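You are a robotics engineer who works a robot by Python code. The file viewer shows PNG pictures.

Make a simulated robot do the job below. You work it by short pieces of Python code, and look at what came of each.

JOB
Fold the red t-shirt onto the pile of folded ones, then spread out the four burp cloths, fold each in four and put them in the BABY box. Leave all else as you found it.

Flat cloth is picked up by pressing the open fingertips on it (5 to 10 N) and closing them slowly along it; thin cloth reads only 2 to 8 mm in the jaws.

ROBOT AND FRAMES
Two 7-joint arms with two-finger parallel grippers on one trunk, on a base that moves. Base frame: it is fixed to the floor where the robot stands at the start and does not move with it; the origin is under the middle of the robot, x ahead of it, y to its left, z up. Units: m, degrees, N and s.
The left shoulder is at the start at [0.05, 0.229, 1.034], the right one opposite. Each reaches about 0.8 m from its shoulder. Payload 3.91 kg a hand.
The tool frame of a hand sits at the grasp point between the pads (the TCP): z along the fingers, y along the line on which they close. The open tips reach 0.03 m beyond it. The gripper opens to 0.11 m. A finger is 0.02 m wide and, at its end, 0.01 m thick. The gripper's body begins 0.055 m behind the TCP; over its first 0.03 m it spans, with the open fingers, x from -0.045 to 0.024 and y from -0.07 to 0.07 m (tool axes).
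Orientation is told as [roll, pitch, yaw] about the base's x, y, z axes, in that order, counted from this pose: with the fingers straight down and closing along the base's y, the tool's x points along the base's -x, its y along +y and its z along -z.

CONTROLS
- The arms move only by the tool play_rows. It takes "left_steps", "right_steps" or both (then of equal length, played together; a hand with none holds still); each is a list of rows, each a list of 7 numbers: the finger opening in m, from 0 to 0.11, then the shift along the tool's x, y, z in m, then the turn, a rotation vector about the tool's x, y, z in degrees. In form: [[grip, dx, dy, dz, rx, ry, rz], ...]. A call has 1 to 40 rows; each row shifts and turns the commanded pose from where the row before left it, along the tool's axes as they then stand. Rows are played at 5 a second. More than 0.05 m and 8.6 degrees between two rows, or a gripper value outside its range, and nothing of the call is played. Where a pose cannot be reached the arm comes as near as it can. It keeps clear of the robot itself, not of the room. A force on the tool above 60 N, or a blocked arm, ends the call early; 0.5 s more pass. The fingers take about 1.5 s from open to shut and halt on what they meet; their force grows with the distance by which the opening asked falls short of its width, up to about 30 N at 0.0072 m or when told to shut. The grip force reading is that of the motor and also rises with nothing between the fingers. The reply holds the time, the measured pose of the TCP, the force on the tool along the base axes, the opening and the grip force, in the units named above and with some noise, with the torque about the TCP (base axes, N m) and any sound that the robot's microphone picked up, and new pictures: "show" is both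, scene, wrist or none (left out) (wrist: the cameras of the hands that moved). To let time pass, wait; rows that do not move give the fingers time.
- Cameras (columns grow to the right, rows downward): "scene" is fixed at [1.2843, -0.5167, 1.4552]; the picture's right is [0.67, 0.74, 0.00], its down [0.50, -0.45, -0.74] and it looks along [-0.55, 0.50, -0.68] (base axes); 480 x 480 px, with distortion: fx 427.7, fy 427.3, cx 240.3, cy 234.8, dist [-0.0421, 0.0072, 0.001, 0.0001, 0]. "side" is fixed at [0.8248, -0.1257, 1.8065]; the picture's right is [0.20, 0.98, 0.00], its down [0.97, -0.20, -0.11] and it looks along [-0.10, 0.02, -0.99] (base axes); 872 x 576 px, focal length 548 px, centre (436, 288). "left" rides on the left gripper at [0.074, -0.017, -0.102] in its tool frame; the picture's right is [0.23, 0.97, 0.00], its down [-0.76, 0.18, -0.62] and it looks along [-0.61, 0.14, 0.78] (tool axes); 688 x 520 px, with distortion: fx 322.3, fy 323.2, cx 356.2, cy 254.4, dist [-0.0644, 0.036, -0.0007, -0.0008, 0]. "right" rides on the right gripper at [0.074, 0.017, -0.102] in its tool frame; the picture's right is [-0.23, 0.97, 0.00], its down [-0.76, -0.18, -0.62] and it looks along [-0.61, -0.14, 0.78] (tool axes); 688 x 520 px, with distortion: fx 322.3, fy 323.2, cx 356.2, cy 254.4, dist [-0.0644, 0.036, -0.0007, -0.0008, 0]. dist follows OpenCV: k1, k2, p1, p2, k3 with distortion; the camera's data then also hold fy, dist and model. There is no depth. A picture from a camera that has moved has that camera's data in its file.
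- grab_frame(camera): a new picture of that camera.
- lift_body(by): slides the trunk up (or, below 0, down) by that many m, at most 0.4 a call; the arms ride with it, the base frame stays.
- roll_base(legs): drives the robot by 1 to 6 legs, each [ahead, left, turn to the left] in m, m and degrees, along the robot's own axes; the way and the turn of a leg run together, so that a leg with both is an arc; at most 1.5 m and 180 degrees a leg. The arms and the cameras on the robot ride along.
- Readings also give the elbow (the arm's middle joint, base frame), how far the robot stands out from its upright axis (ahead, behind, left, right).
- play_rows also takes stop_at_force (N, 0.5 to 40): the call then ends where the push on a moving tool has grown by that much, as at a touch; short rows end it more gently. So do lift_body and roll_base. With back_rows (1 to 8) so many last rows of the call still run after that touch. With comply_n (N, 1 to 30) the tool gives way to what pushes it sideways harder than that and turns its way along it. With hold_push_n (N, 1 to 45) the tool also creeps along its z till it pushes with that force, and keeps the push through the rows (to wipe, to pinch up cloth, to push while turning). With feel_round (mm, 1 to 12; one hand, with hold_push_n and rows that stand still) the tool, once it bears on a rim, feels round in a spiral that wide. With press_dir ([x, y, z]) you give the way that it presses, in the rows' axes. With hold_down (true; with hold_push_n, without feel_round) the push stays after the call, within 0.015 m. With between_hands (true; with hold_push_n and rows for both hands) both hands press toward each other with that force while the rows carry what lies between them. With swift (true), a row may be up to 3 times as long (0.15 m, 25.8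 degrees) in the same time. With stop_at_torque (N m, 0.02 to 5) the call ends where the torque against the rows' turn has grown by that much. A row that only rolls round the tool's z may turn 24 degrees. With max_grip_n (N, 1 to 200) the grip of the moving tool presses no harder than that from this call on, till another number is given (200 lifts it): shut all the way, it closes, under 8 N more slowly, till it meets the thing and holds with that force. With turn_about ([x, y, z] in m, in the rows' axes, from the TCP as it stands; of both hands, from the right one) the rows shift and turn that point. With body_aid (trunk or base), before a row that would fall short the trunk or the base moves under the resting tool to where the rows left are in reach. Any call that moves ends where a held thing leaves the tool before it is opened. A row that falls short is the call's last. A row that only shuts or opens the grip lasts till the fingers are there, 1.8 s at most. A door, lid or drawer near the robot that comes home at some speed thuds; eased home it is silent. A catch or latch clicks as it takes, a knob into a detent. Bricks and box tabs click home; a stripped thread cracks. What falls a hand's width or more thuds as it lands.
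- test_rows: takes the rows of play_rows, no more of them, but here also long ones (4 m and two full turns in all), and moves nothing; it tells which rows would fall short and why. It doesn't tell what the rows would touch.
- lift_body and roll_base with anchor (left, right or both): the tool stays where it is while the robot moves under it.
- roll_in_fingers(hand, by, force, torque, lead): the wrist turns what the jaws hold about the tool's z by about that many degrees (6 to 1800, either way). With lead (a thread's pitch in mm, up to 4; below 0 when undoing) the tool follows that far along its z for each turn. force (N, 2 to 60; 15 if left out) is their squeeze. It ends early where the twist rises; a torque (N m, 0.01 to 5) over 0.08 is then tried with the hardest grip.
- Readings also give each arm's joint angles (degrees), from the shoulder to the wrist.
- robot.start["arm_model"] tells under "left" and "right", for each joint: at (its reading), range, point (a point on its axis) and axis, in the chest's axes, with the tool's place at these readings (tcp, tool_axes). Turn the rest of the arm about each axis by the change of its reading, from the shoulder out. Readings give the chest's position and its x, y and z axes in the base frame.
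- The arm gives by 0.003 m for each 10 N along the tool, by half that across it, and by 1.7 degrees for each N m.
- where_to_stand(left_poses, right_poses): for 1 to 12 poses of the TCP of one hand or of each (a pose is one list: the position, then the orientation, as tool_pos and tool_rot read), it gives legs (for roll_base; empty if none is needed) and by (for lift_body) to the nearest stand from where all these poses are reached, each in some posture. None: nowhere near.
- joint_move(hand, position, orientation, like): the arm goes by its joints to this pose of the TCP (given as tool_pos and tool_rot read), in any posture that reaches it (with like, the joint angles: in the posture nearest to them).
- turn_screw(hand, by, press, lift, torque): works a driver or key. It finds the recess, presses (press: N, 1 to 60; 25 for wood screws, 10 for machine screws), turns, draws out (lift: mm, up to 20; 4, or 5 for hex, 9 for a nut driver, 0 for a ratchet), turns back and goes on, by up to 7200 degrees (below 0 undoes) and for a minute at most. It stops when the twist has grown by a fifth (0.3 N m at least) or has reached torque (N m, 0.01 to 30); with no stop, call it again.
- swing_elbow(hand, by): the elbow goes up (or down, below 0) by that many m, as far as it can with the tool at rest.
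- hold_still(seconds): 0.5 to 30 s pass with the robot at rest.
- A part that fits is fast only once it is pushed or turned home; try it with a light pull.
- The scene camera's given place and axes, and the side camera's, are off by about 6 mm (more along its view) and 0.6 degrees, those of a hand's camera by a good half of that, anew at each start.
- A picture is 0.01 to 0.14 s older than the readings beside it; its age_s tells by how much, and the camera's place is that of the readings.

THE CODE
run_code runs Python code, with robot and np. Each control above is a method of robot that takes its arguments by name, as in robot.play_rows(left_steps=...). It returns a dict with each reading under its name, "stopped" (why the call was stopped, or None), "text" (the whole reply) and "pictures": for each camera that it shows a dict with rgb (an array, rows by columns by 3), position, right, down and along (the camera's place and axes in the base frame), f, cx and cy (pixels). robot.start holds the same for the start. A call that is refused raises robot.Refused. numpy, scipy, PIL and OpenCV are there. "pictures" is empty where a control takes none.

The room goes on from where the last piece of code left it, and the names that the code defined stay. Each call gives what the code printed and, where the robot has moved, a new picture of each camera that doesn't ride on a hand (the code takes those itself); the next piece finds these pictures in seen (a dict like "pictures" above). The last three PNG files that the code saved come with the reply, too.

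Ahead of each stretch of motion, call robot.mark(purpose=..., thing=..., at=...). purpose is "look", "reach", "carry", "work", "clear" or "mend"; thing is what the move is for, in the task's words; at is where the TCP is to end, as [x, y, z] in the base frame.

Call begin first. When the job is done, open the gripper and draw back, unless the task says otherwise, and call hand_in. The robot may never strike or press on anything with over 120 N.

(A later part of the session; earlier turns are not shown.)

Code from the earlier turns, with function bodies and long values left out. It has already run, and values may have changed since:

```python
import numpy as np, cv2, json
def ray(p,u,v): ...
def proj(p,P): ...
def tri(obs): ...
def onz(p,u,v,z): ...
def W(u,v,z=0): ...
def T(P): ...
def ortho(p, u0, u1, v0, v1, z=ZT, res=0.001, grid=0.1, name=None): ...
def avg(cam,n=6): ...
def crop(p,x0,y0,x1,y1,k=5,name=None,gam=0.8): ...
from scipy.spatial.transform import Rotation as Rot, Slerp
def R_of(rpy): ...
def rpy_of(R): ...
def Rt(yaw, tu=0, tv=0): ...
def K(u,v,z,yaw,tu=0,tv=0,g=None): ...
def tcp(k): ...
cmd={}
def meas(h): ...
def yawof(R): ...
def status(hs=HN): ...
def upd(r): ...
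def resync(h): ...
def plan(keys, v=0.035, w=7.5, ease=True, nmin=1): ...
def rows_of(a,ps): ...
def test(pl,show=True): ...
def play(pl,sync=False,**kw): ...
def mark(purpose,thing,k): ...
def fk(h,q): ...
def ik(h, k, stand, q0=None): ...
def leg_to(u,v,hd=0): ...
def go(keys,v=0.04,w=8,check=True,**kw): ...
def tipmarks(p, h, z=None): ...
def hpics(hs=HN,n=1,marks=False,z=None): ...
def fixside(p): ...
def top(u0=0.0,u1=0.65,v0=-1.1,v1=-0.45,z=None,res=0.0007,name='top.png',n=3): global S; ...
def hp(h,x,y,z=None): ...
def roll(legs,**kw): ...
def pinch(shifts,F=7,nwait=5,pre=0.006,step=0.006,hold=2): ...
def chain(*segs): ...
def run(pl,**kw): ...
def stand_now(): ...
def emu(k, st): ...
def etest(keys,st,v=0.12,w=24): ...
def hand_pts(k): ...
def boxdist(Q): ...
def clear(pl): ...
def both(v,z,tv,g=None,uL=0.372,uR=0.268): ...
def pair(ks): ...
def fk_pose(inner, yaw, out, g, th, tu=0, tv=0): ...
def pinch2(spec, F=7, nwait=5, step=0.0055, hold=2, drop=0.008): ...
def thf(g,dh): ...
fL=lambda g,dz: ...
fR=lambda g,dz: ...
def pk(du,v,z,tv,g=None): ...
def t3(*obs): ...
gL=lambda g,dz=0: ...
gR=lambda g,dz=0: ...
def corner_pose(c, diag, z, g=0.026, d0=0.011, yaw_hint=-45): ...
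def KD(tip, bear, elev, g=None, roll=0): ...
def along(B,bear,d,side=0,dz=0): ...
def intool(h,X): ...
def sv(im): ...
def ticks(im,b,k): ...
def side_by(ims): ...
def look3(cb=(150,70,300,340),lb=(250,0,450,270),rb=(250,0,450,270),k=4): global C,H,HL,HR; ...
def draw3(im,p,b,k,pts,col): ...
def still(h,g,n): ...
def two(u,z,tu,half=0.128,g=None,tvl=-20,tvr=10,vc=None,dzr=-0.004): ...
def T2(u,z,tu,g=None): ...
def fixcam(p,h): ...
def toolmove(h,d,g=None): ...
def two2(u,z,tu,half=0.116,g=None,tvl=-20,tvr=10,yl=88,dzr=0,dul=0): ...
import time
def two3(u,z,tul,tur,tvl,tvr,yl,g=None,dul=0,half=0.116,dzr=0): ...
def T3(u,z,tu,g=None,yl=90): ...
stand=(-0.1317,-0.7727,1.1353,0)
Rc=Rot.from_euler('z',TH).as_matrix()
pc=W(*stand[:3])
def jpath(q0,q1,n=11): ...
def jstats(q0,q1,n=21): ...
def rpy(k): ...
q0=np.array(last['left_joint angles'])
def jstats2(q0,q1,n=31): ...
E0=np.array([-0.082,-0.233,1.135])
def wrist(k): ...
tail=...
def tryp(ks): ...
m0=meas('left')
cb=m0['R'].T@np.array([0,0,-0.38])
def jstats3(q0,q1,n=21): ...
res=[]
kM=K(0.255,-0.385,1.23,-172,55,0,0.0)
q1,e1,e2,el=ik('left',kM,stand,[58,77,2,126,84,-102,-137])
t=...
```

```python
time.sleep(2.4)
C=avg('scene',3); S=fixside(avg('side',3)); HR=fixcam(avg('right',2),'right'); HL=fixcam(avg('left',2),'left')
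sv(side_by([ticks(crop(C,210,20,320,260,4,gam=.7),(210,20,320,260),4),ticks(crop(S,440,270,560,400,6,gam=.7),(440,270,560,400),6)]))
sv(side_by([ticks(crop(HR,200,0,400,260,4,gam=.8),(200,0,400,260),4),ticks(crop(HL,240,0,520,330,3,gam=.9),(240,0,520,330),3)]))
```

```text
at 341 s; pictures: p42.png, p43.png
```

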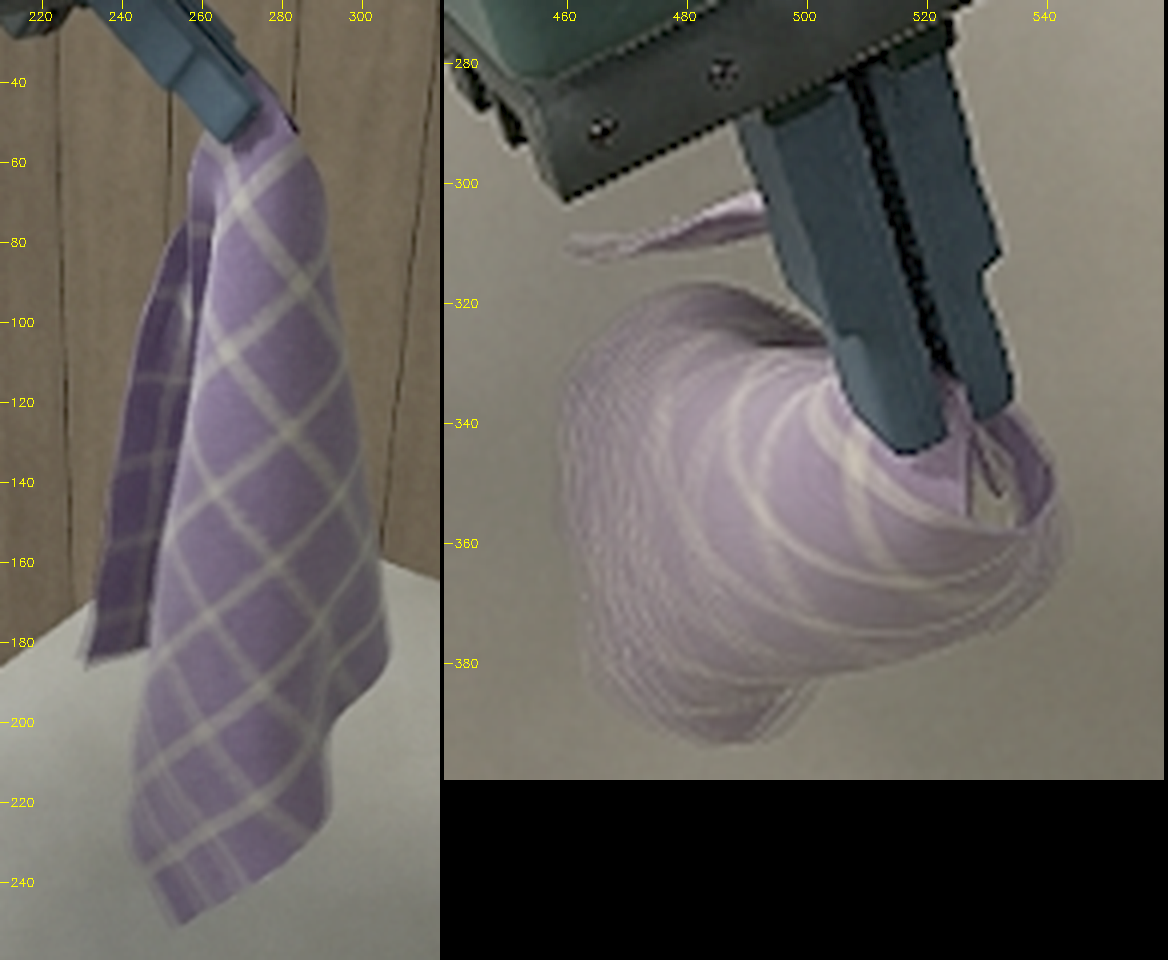

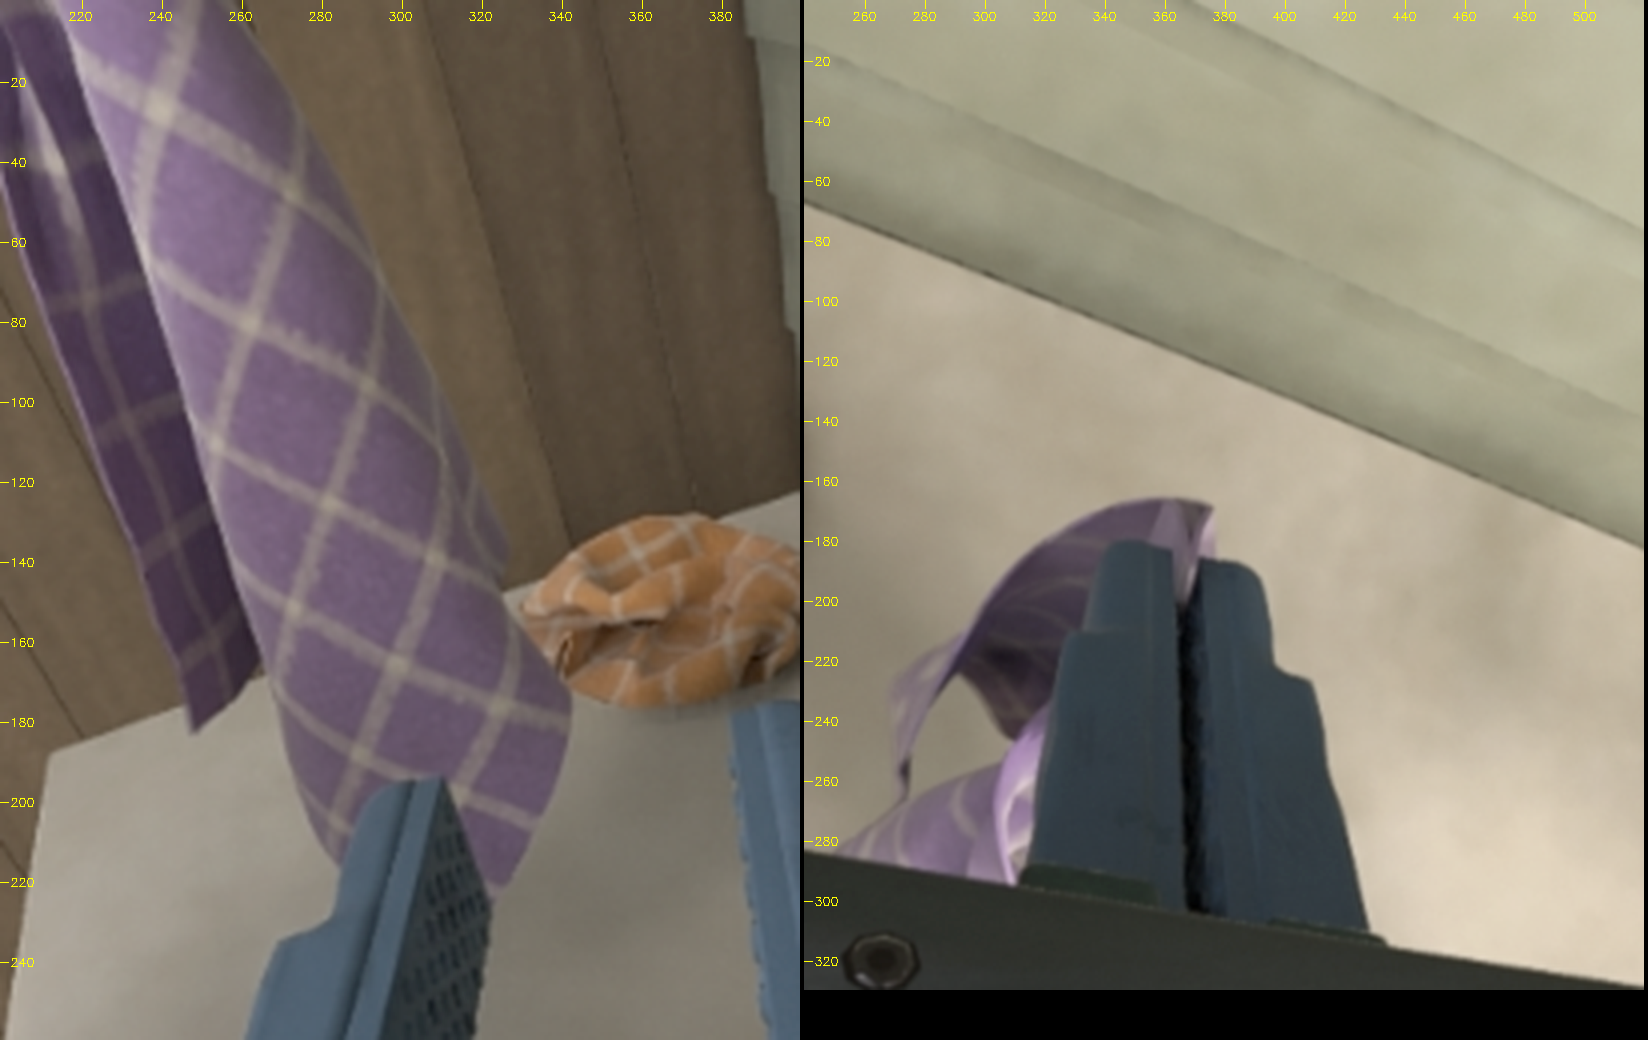

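```python
X,e=t3((C,231,185),(S,460,310),(HR,248,182)); print('corner',X,e, X-T(meas('left')['tip']))
tail2=[K(0.40,-0.60,1.17,-130,30,-10),K(0.44,-0.63,1.11,-90,8,-20),K(0.39,-0.63,1.03,-90,12,-15),K(0.31,-0.63,0.945,-90,15,-10),K(0.185,-0.63,0.812,-90,17,-2),K(0.32,-0.61,0.80,-90,0,0),K(0.487,-0.63,0.812,-90,0,-6)]
def tryq(ks,v=0.035):
    p1=plan({'left':ks},v,8); sv0=dict(cmd); cmd['left']=p1['left'][-1]
    p2=plan({'left':tail2},0.06,12,ease=False); cmd.update(sv0)
    pl={'left':p1['left']+p2['left']}; t=test(pl,False); return len(p1['left']),len(pl['left']),t['text'][:200]
for ks in ([K(0.36,-0.58,1.23,-172,55,0)],[K(0.33,-0.58,1.21,-172,52,0)],[K(0.36,-0.58,1.21,-172,48,0)],[K(0.30,-0.48,1.20,-172,55,0),K(0.36,-0.58,1.21,-172,52,0)],[K(0.30,-0.60,1.22,-200,25,0)],[K(0.33,-0.60,1.22,-175,40,0)]):
    print([np.round(T(k['tip']),2) for k in ks],tryq(ks))
```

```text
corner [ 0.1911 -0.413   0.9687] 0.0042 [-0.0641 -0.028  -0.2614]
[array([ 0.36, -0.58,  1.23])] (8, 29, 'every row is in reach')
[array([ 0.33, -0.58,  1.21])] (8, 29, 'every row is in reach')
[array([ 0.36, -0.58,  1.21])] (8, 29, 'every row is in reach')
[array([ 0.3 , -0.48,  1.2 ]), array([ 0.36, -0.58,  1.21])] (8, 29, 'every row is in reach')
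[array([ 0.3 , -0.6 ,  1.22])] (8, 31, 'every row is in reach')
[array([ 0.33, -0.6 ,  1.22])] (8, 29, 'every row is in reach')
at 343 s; pictures: scene, side
```

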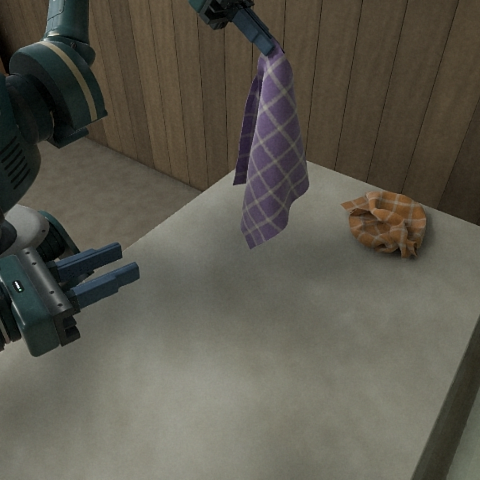

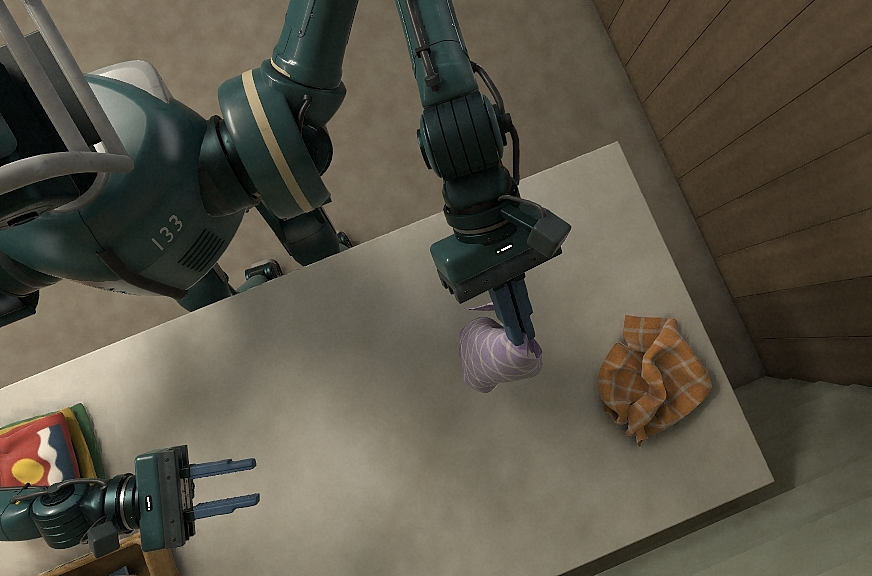

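```python
kl=K(0.36,-0.575,1.23,-172,55,0); kr=KD((0.288,-0.685,0.988),86,-8,g=0.026)
pl=plan({'left':[kl],'right':[kr]},0.026,8); print(len(pl['left']),clear(pl))
mark('reach','purple burp cloth',kr); r=run(pl); status()
time.sleep(2.4)
```

```text
10 {'left': (np.float64(0.554), np.float64(0.438)), 'right': (np.float64(0.231), np.float64(0.159))}
left tip [ 0.3599 -0.5746  1.2303] yaw -166 dir [ 0.82  0.   -0.58] err mm [-0.2  0.3  0.3] F [-0.1, -3.3, -1.7] gap 0.0027 gf 29.8 q [-3.8, 146.7, 32.6, 118.9, 98.5, -45.1, -103.2] elb [-0.05 -0.38  1.4 ]
right tip [ 0.2888 -0.6851  0.9863] yaw -94 dir [ 0.08  0.99 -0.14] err mm [ 0.8  0.1 -1.7] F [2.4, -1.2, 1.7] gap 0.0258 gf 0.1 q [60.0, 37.5, -76.0, 109.4, -56.8, 20.3, -57.9] elb [ 0.14 -1.17  1.01]
t 345.1 stopped None chest [-0.1314 -0.7725  1.1351]
at 345 s; pictures: scene, side
```

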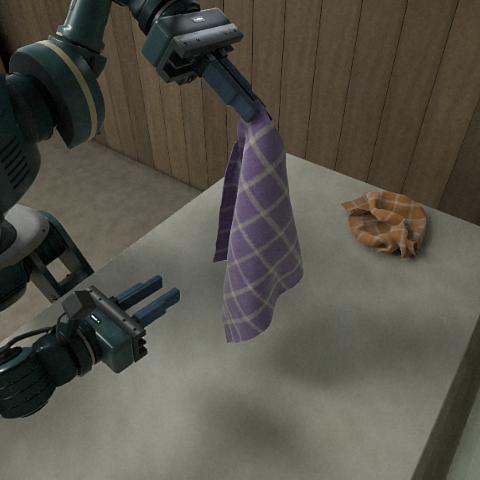

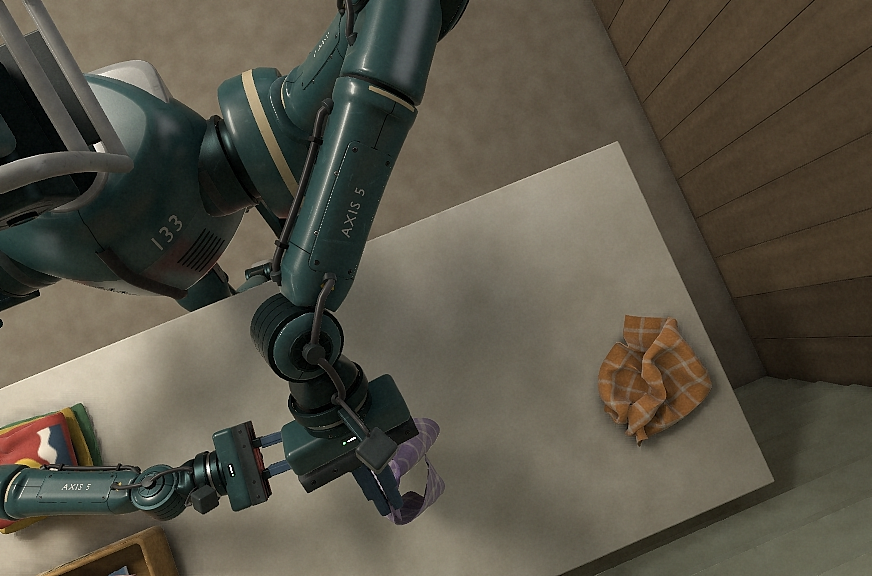

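```python
time.sleep(2.4)
C=avg('scene',2); S=fixside(avg('side',1)); HR=fixcam(avg('right',1),'right')
sv(side_by([ticks(crop(C,150,90,320,360,3,gam=.7),(150,90,320,360),3),ticks(crop(HR,250,40,470,280,4,gam=.8),(250,40,470,280),4)]))
```

```text
at 348 s; pictures: p44.png
```

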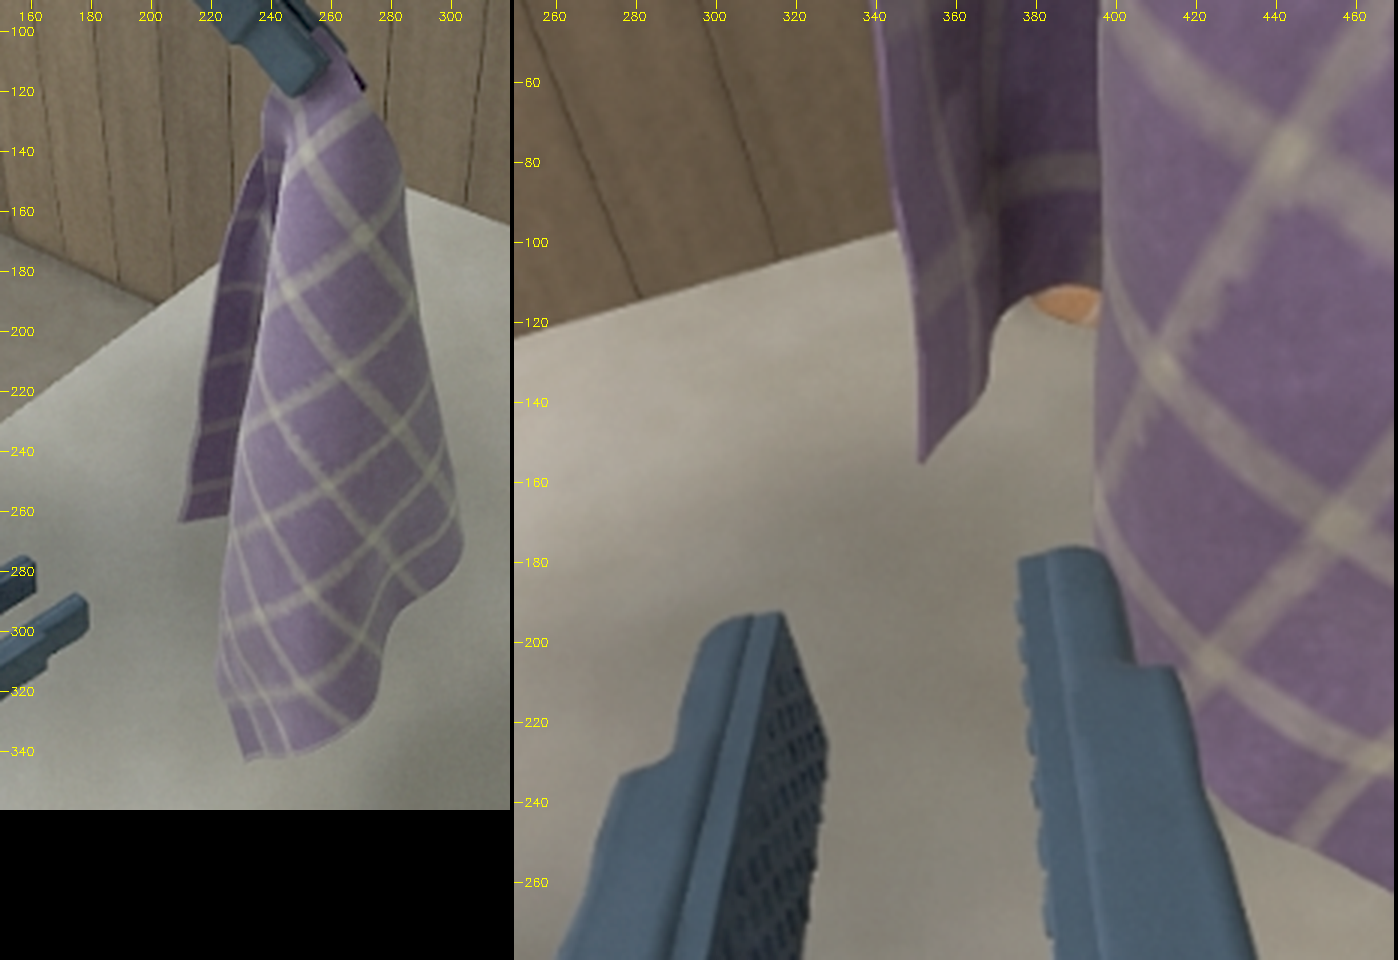

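```python
obs=[]
for i in range(4):
    C=avg('scene',1); HR=fixcam(avg('right',1),'right'); obs.append((C,HR))
sv(side_by([ticks(crop(c,195,235,235,275,8,gam=.7),(195,235,235,275),8) for c,_ in obs]))
sv(side_by([ticks(crop(h,330,110,410,170,5,gam=.7),(330,110,410,170),5) for _,h in obs]))
pl=plan({'left':tail2},0.05,10,ease=False); print(len(pl['left']),test(pl,False)['text'])
pl=plan({'left':tail2[:5]},0.03,7.5,ease=False); print(len(pl['left']),test(pl,False)['text'])
```

```text
25 left hand would fall short: row 19, 20, 21, 22, 23, 24, 25 (row 19: joint 1, 2 at its end (1 is at the shoulder); short by 0.017 m and 3.0 degrees; another posture of the arm reaches the last pose; with body_aid the robot looks for a place from which the rows are in reach)
28 left hand would fall short: row 28 (row 28: joint 1, 2 at its end (1 is at the shoulder); short by 0.024 m and 1.0 degrees; another posture of the arm reaches the last pose; with body_aid the robot looks for a place from which the rows are in reach)
at 352 s; pictures: scene, side, p45.png, p46.png
```

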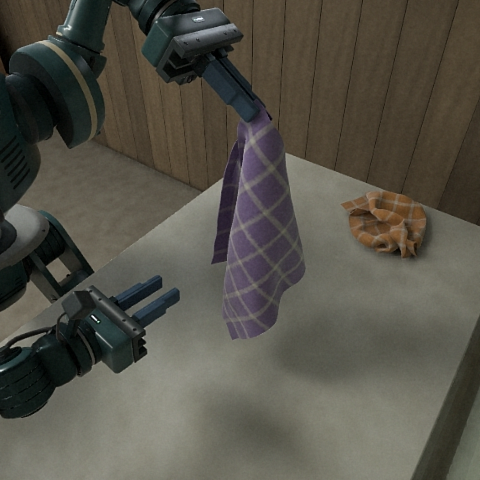

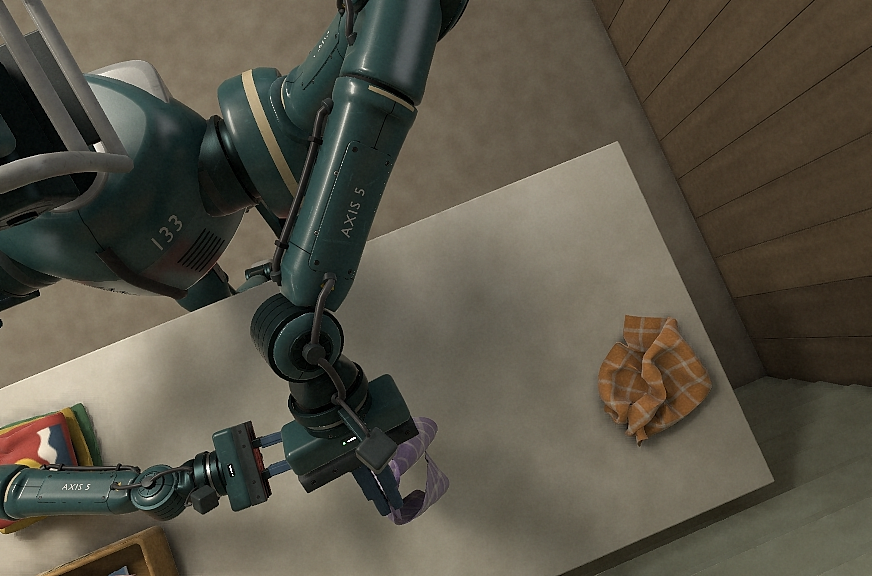

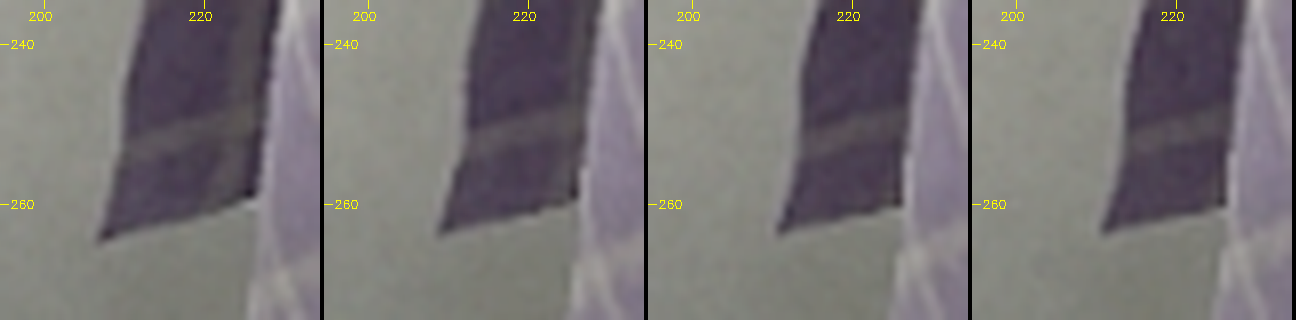

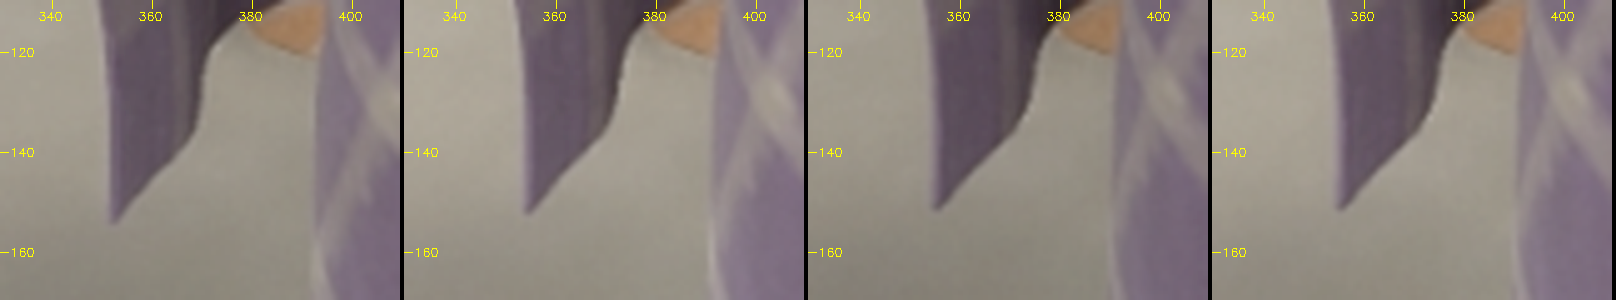

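```python
for (c,h),a,b in zip(obs,[(206.7,264.7),(209,263.7),(210.7,263.8),(210.6,263.7)],[(352,154),(354,152),(355,151.5),(355,151.5)]):
    X,e=t3((c,*a),(h,*b)); print(X,e,intool('right',W(*X)))
for vl in (-0.56,-0.52,-0.48):
    tl=[K(0.41,(vl-0.575)/2,1.18,-130,32,-10),K(0.47,vl,1.11,-90,8,-20),K(0.42,vl,1.03,-90,12,-15),K(0.34,vl,0.945,-90,15,-10),K(0.205,vl,0.812,-90,15,-2),K(0.25,vl+.01,0.86,-90,8,0),K(0.33,vl+.015,0.80,-90,0,0),K(0.38,vl+.015,0.955,-90,6,0),K(0.22,vl+.015,0.812,-90,16,0)]
    pl=plan({'left':tl},0.04,9,ease=False); print(vl,len(pl['left']),test(pl,False)['text'][:250])
```

```text
[ 0.2921 -0.6067  0.9704] 0.002 [-0.0047 -0.0028  0.0798]
[ 0.2934 -0.6027  0.9696] 0.0024 [-0.0049 -0.0019  0.084 ]
[ 0.2943 -0.5999  0.968 ] 0.0021 [-0.0061 -0.0012  0.087 ]
[ 0.2943 -0.6     0.9681] 0.0022 [-0.006  -0.0012  0.0869]
-0.56 36 every row is in reach
-0.52 36 every row is in reach
-0.48 36 every row is in reach
at 352 s; pictures: scene, side
```

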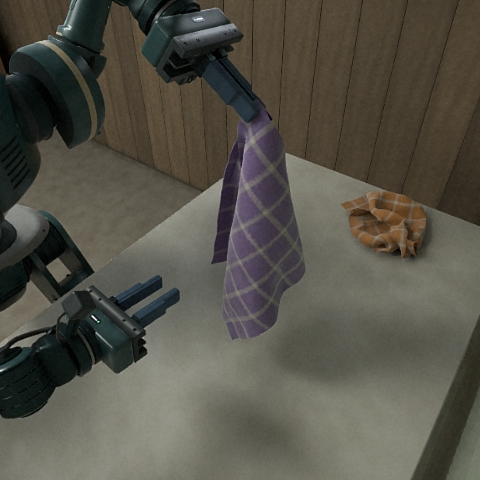

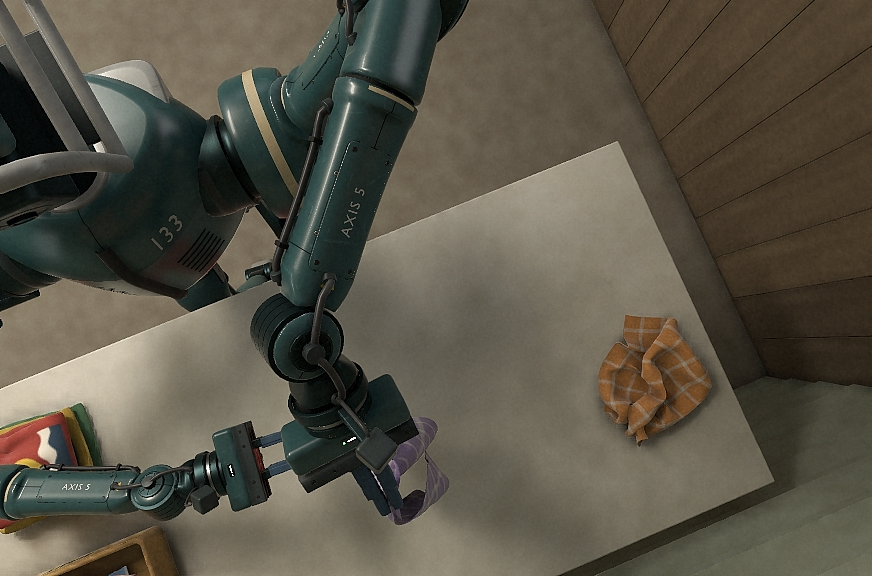

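```python
k0=toolmove('right',[0.005,-0.002,0.06],0.023); k1=toolmove('right',[0.006,-0.001,0.106],0.022)
mark('reach','purple burp cloth',k1)
pl=plan({'right':[k0,k1]},0.024,8)
pl['right']+= [dict(k1,g=0.0),dict(k1,g=0.0)]
r=run(pl); status()
look3(cb=(150,90,320,360),lb=None,rb=(250,60,460,300),k=3)
print(np.linalg.norm(meas('left')['tip']-meas('right')['tip']))
```

```text
left tip [ 0.3599 -0.5745  1.2303] yaw -166 dir [ 0.82  0.   -0.58] err mm [-0.2  0.4  0.3] F [-0.3, -3.7, -1.6] gap 0.0027 gf 29.8 q [-3.8, 146.7, 32.5, 118.9, 98.5, -45.0, -103.3] elb [-0.05 -0.38  1.4 ]
right tip [ 0.2951 -0.5793  0.9774] yaw -95 dir [ 0.07  0.99 -0.14] err mm [ 0.7  0.2 -1.8] F [2.2, -1.0, 2.0] gap 0.0019 gf 30.6 q [67.4, 19.3, -86.0, 97.2, -62.8, 11.2, -49.3] elb [ 0.2  -1.09  1.02]
t 354.0 stopped None chest [-0.1314 -0.7725  1.1351]
0.2611936279960413
at 354 s; pictures: scene, side, p47.png
```

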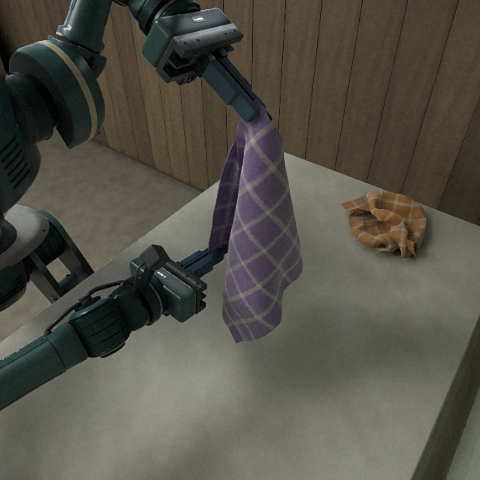

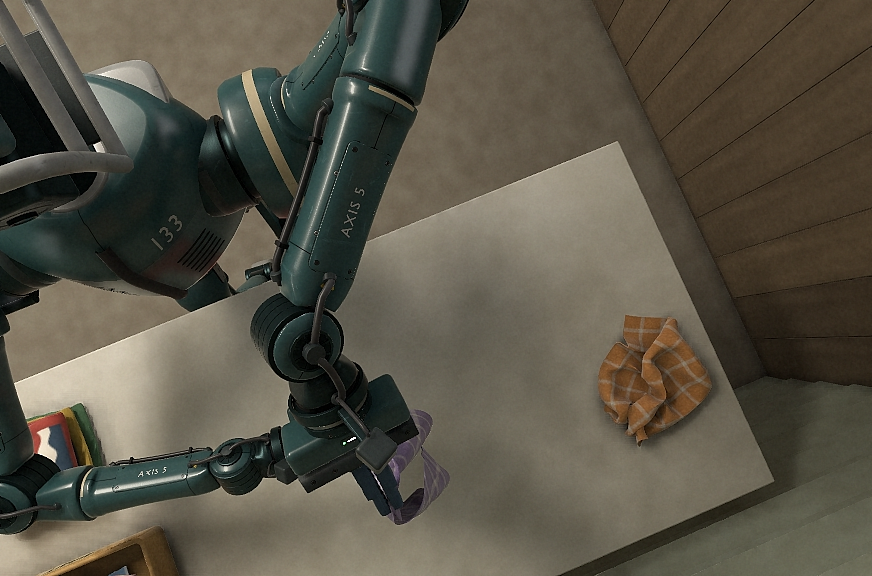

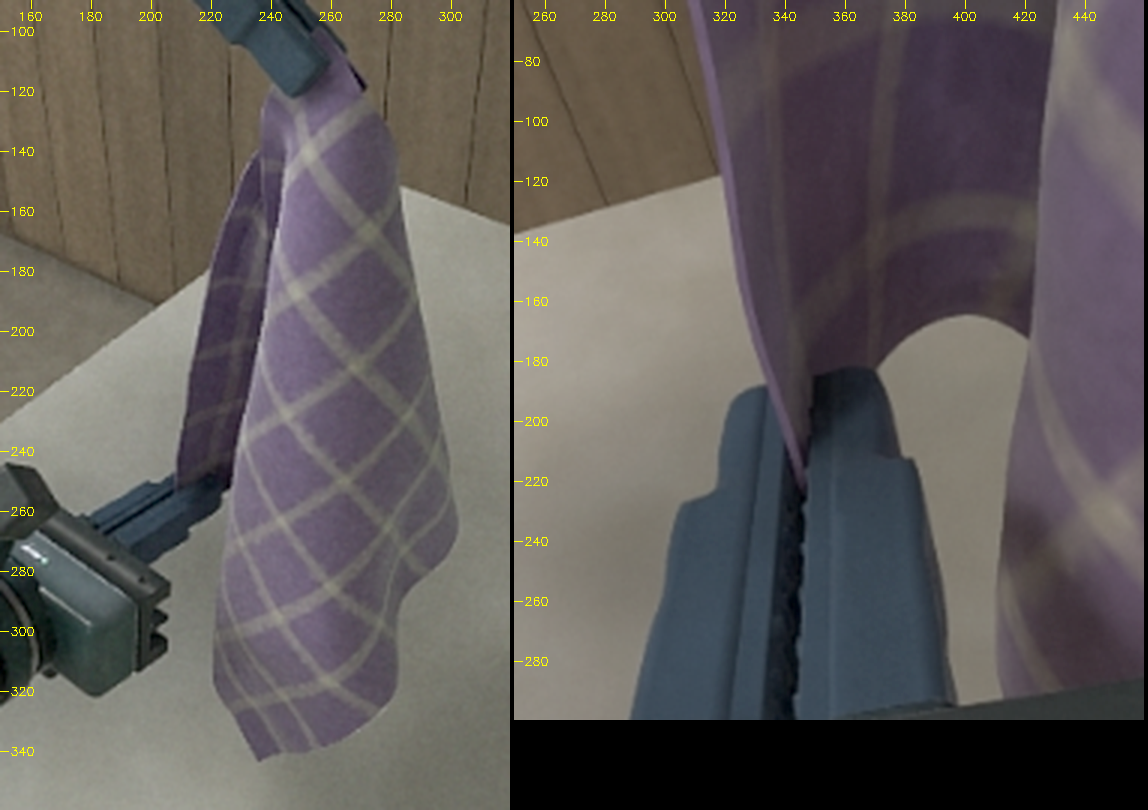

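```python
vl,vr=-0.525,-0.791
L=[K(0.385,-0.555,1.21,-150,42,-4),K(0.42,-0.535,1.165,-118,24,-13),K(0.455,vl,1.115,-90,8,-20)]
R=[KD((0.335,-0.655,1.025),84,-25),K(0.40,-0.742,1.088,-92,8,38),K(0.455,vr,1.128,-90,8,15)]
pl=plan({'left':L,'right':R},0.035,8); print(len(pl['left']))
print(np.round([np.linalg.norm(a['tip']-b['tip']) for a,b in zip(pl['left'],pl['right'])],3))
def two4(u,z,tu,tvl,tvr,dul=0,dzr=0,g=None): return K(u+dul,vl,z,-90,tu,tvl,g),K(u,vr,z+dzr,-90,tu,tvr,g)
lay=[two4(0.442,1.066,10,-19,13,0,.012),two4(0.40,1.025,12,-17,11,.004,.01),two4(0.32,0.945,14,-12,8,.01,.005),two4(0.245,0.868,15,-6,5,.015,0),two4(0.185,0.812,15,-2,3,.02,0)]
pl2=chain(({'left':L,'right':R},0.035,8,True),(pair(lay),0.032,8,True)); print(len(pl2['left'])); t=test(pl2); print(clear(pl2))
if 'every row is in reach' in t['text']:
    mark('work','purple burp cloth',R[-1]); r=play(pl); status(); time.sleep(1.5)
    hpics()
```

```text
15
[0.251 0.237 0.225 0.217 0.212 0.209 0.209 0.212 0.218 0.225 0.233 0.243
 0.253 0.263 0.266]
30
TEST every row is in reach
{'left': (np.float64(0.481), np.float64(0.079)), 'right': (np.float64(0.222), np.float64(0.078))}
left tip [ 0.4549 -0.5251  1.1153] yaw -91 dir [ 0.14 -0.34 -0.93] err mm [-0.1 -0.1  0.3] F [0.9, -1.2, -0.8] gap 0.0027 gf 30.6 q [-52.6, 145.0, 53.6, 60.6, 138.7, -80.9, -73.6] elb [ 0.13 -0.38  1.29]
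right tip [ 0.4549 -0.7918  1.127 ] yaw -89 dir [ 0.14  0.25 -0.96] err mm [ 0.  -0.8 -1. ] F [0.5, 0.2, 0.1] gap 0.0019 gf 30.6 q [117.4, 8.9, -102.8, 51.5, -58.1, 84.8, -47.4] elb [ 0.19 -1.03  1.27]
t 357.9 stopped None chest [-0.1313 -0.7726  1.1352]
at 360 s; pictures: scene, side, hands.png
```

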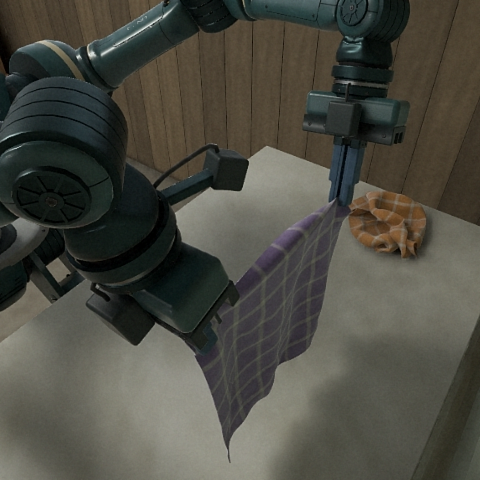

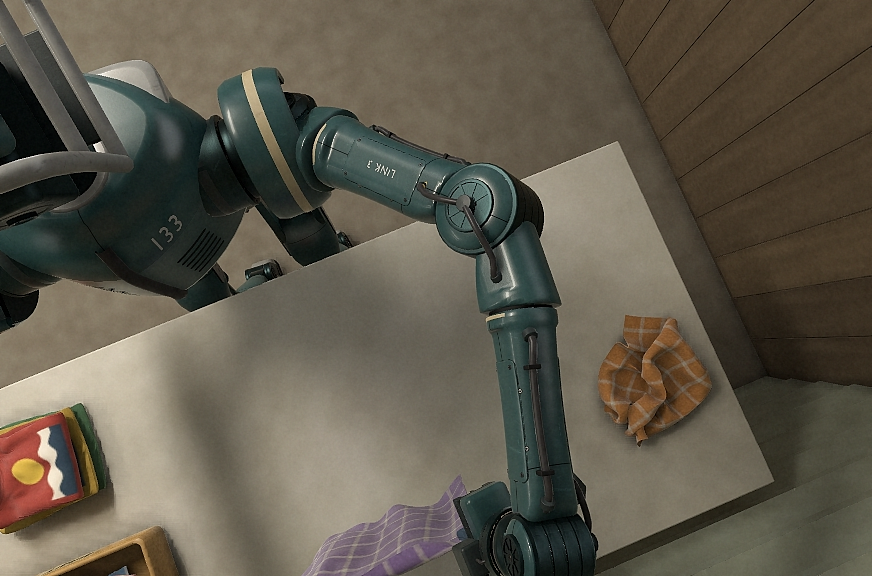

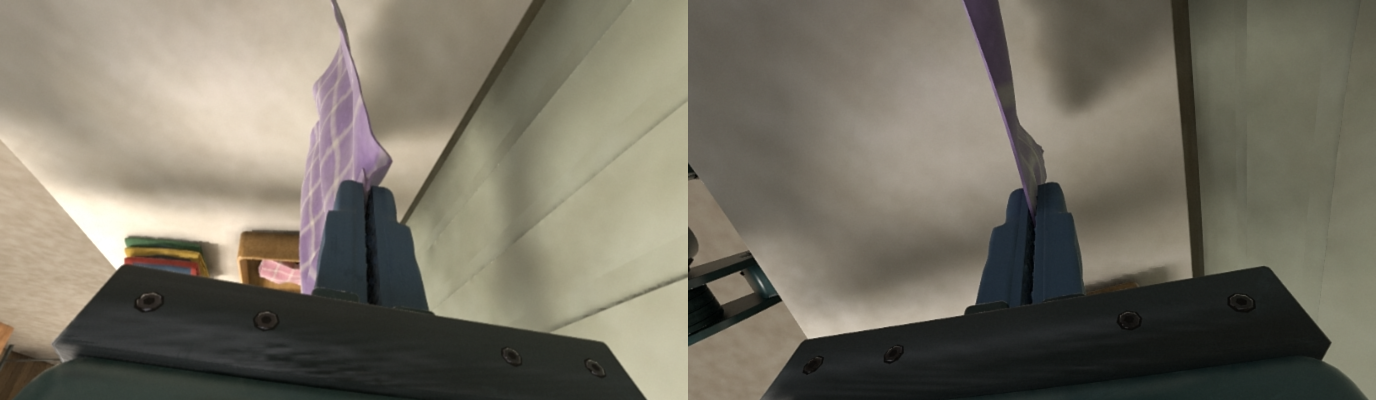

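```python
lay=[two4(0.438,1.066,10,-19,13,0,.014),two4(0.392,1.025,12,-17,11,.006,.012),two4(0.305,0.948,13,-12,8,.014,.005),two4(0.225,0.87,13,-6,5,.02,0),two4(0.182,0.829,12,-3,3,.022,-.002),two4(0.172,0.811,12,-2,3,.023,0)]
pl=plan(pair(lay),0.03,8); print(len(pl['left'])); t=test(pl); print(clear(pl))
if 'every row is in reach' in t['text']:
    mark('work','purple burp cloth',lay[-1][0]); r=play(pl); status()
    top(0.05,0.6,-0.95,-0.4); hpics()
```

```text
16
TEST every row is in reach
{'left': (np.float64(0.482), np.float64(0.083)), 'right': (np.float64(0.227), np.float64(0.081))}
left tip [ 0.1942 -0.5257  0.8112] yaw -90 dir [ 0.21 -0.04 -0.98] err mm [-0.6 -0.9  0.2] F [0.0, -0.8, 0.3] gap 0.0027 gf 30.3 q [-56.4, 127.1, 22.4, 138.1, 56.9, -46.3, 0.4] elb [ 0.09 -0.3   1.23]
right tip [ 0.1713 -0.7918  0.8099] yaw -90 dir [ 0.2   0.05 -0.98] err mm [-0.6 -0.9 -1.1] F [0.1, -0.1, -0.2] gap 0.0019 gf 30.3 q [108.4, 5.0, -128.7, 127.1, -111.7, 53.7, 37.2] elb [ 0.22 -1.01  1.22]
t 364.2 stopped None chest [-0.1317 -0.7727  1.1344]
at 364 s; pictures: scene, side, top.png, hands.png
```

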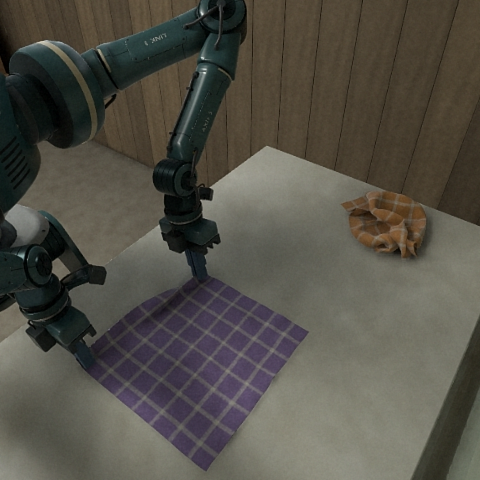

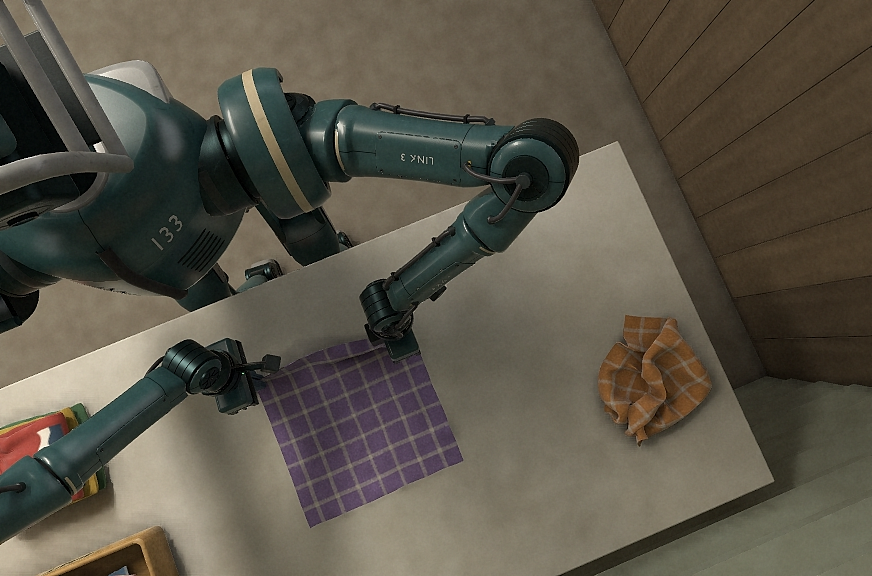

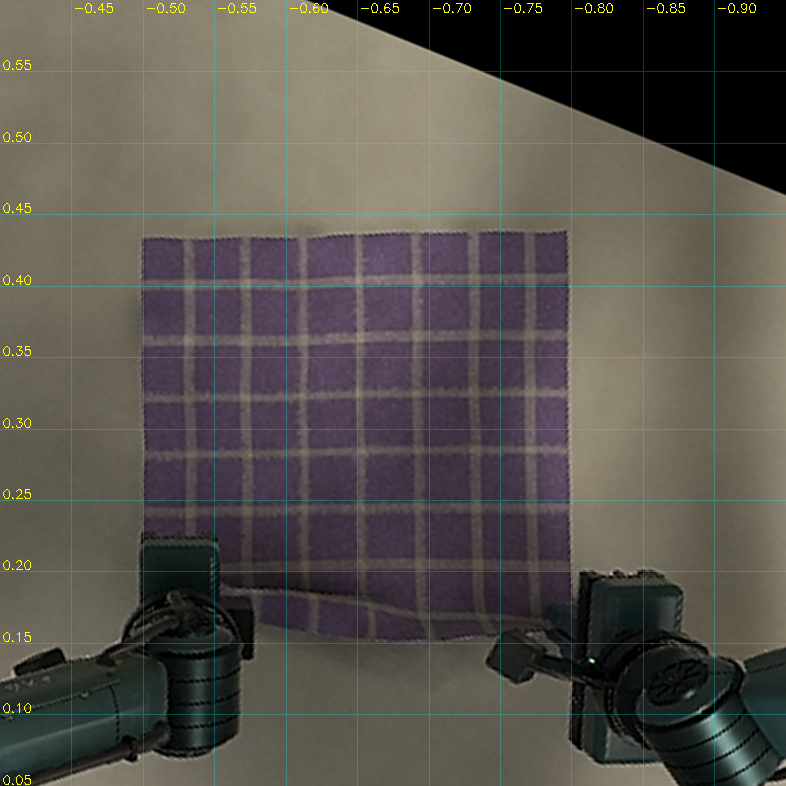

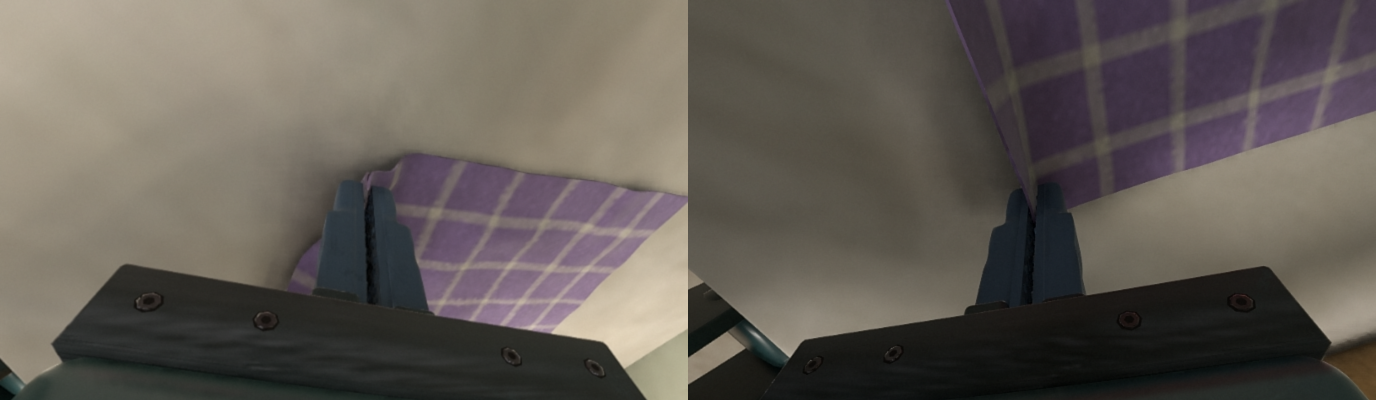

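```python
rel=[(K(0.187,vl,0.806,-90,9,-2,0.02),K(0.162,vr,0.809,-90,11,3,0.022)),(K(0.176,vl,0.806,-90,6,-2,0.04),K(0.150,vr,0.811,-90,10,3,0.04))]
up=[(K(0.172,vl,0.845,-90,3,-1,0.04),K(0.148,vr,0.85,-90,7,2,0.04)),(K(0.23,-0.521,0.865,-90,1,0),K(0.215,-0.785,0.865,-90,3,1)),(K(0.285,-0.518,0.845,-90,0,0),K(0.288,-0.78,0.845,-90,0,0))]
pl=chain((pair(rel),0.007,3,False),(pair(up),0.035,8,True)); print(len(pl['left']))
mark('clear','purple burp cloth',up[-1][0]); r=run(pl); status()
top(0.05,0.6,-0.95,-0.4); H=hpics(marks=True)
C=avg('scene',3); sv(ticks(crop(C,50,240,330,480,4,gam=.8),(50,240,330,480),4))
```

```text
11
left tip [ 0.2851 -0.5179  0.8449] yaw -90 dir [-0. -0. -1.] err mm [ 0.1  0.2 -0.1] F [0.7, -0.5, 0.2] gap 0.0403 gf 0.1 q [-56.4, 138.1, 31.4, 111.9, 104.4, -50.5, -38.2] elb [ 0.13 -0.34  1.25]
right tip [ 0.2877 -0.7815  0.8436] yaw -90 dir [-0.01 -0.01 -1.  ] err mm [-0.  -1.6 -1.4] F [-0.2, 0.3, 0.4] gap 0.0407 gf 0.0 q [105.0, 9.6, -120.8, 96.1, -76.2, 61.6, -11.1] elb [ 0.22 -1.04  1.2 ]
t 366.9 stopped None chest [-0.1316 -0.7726  1.1345]
at 367 s; pictures: scene, side, top.png, hands.png, p48.png
```

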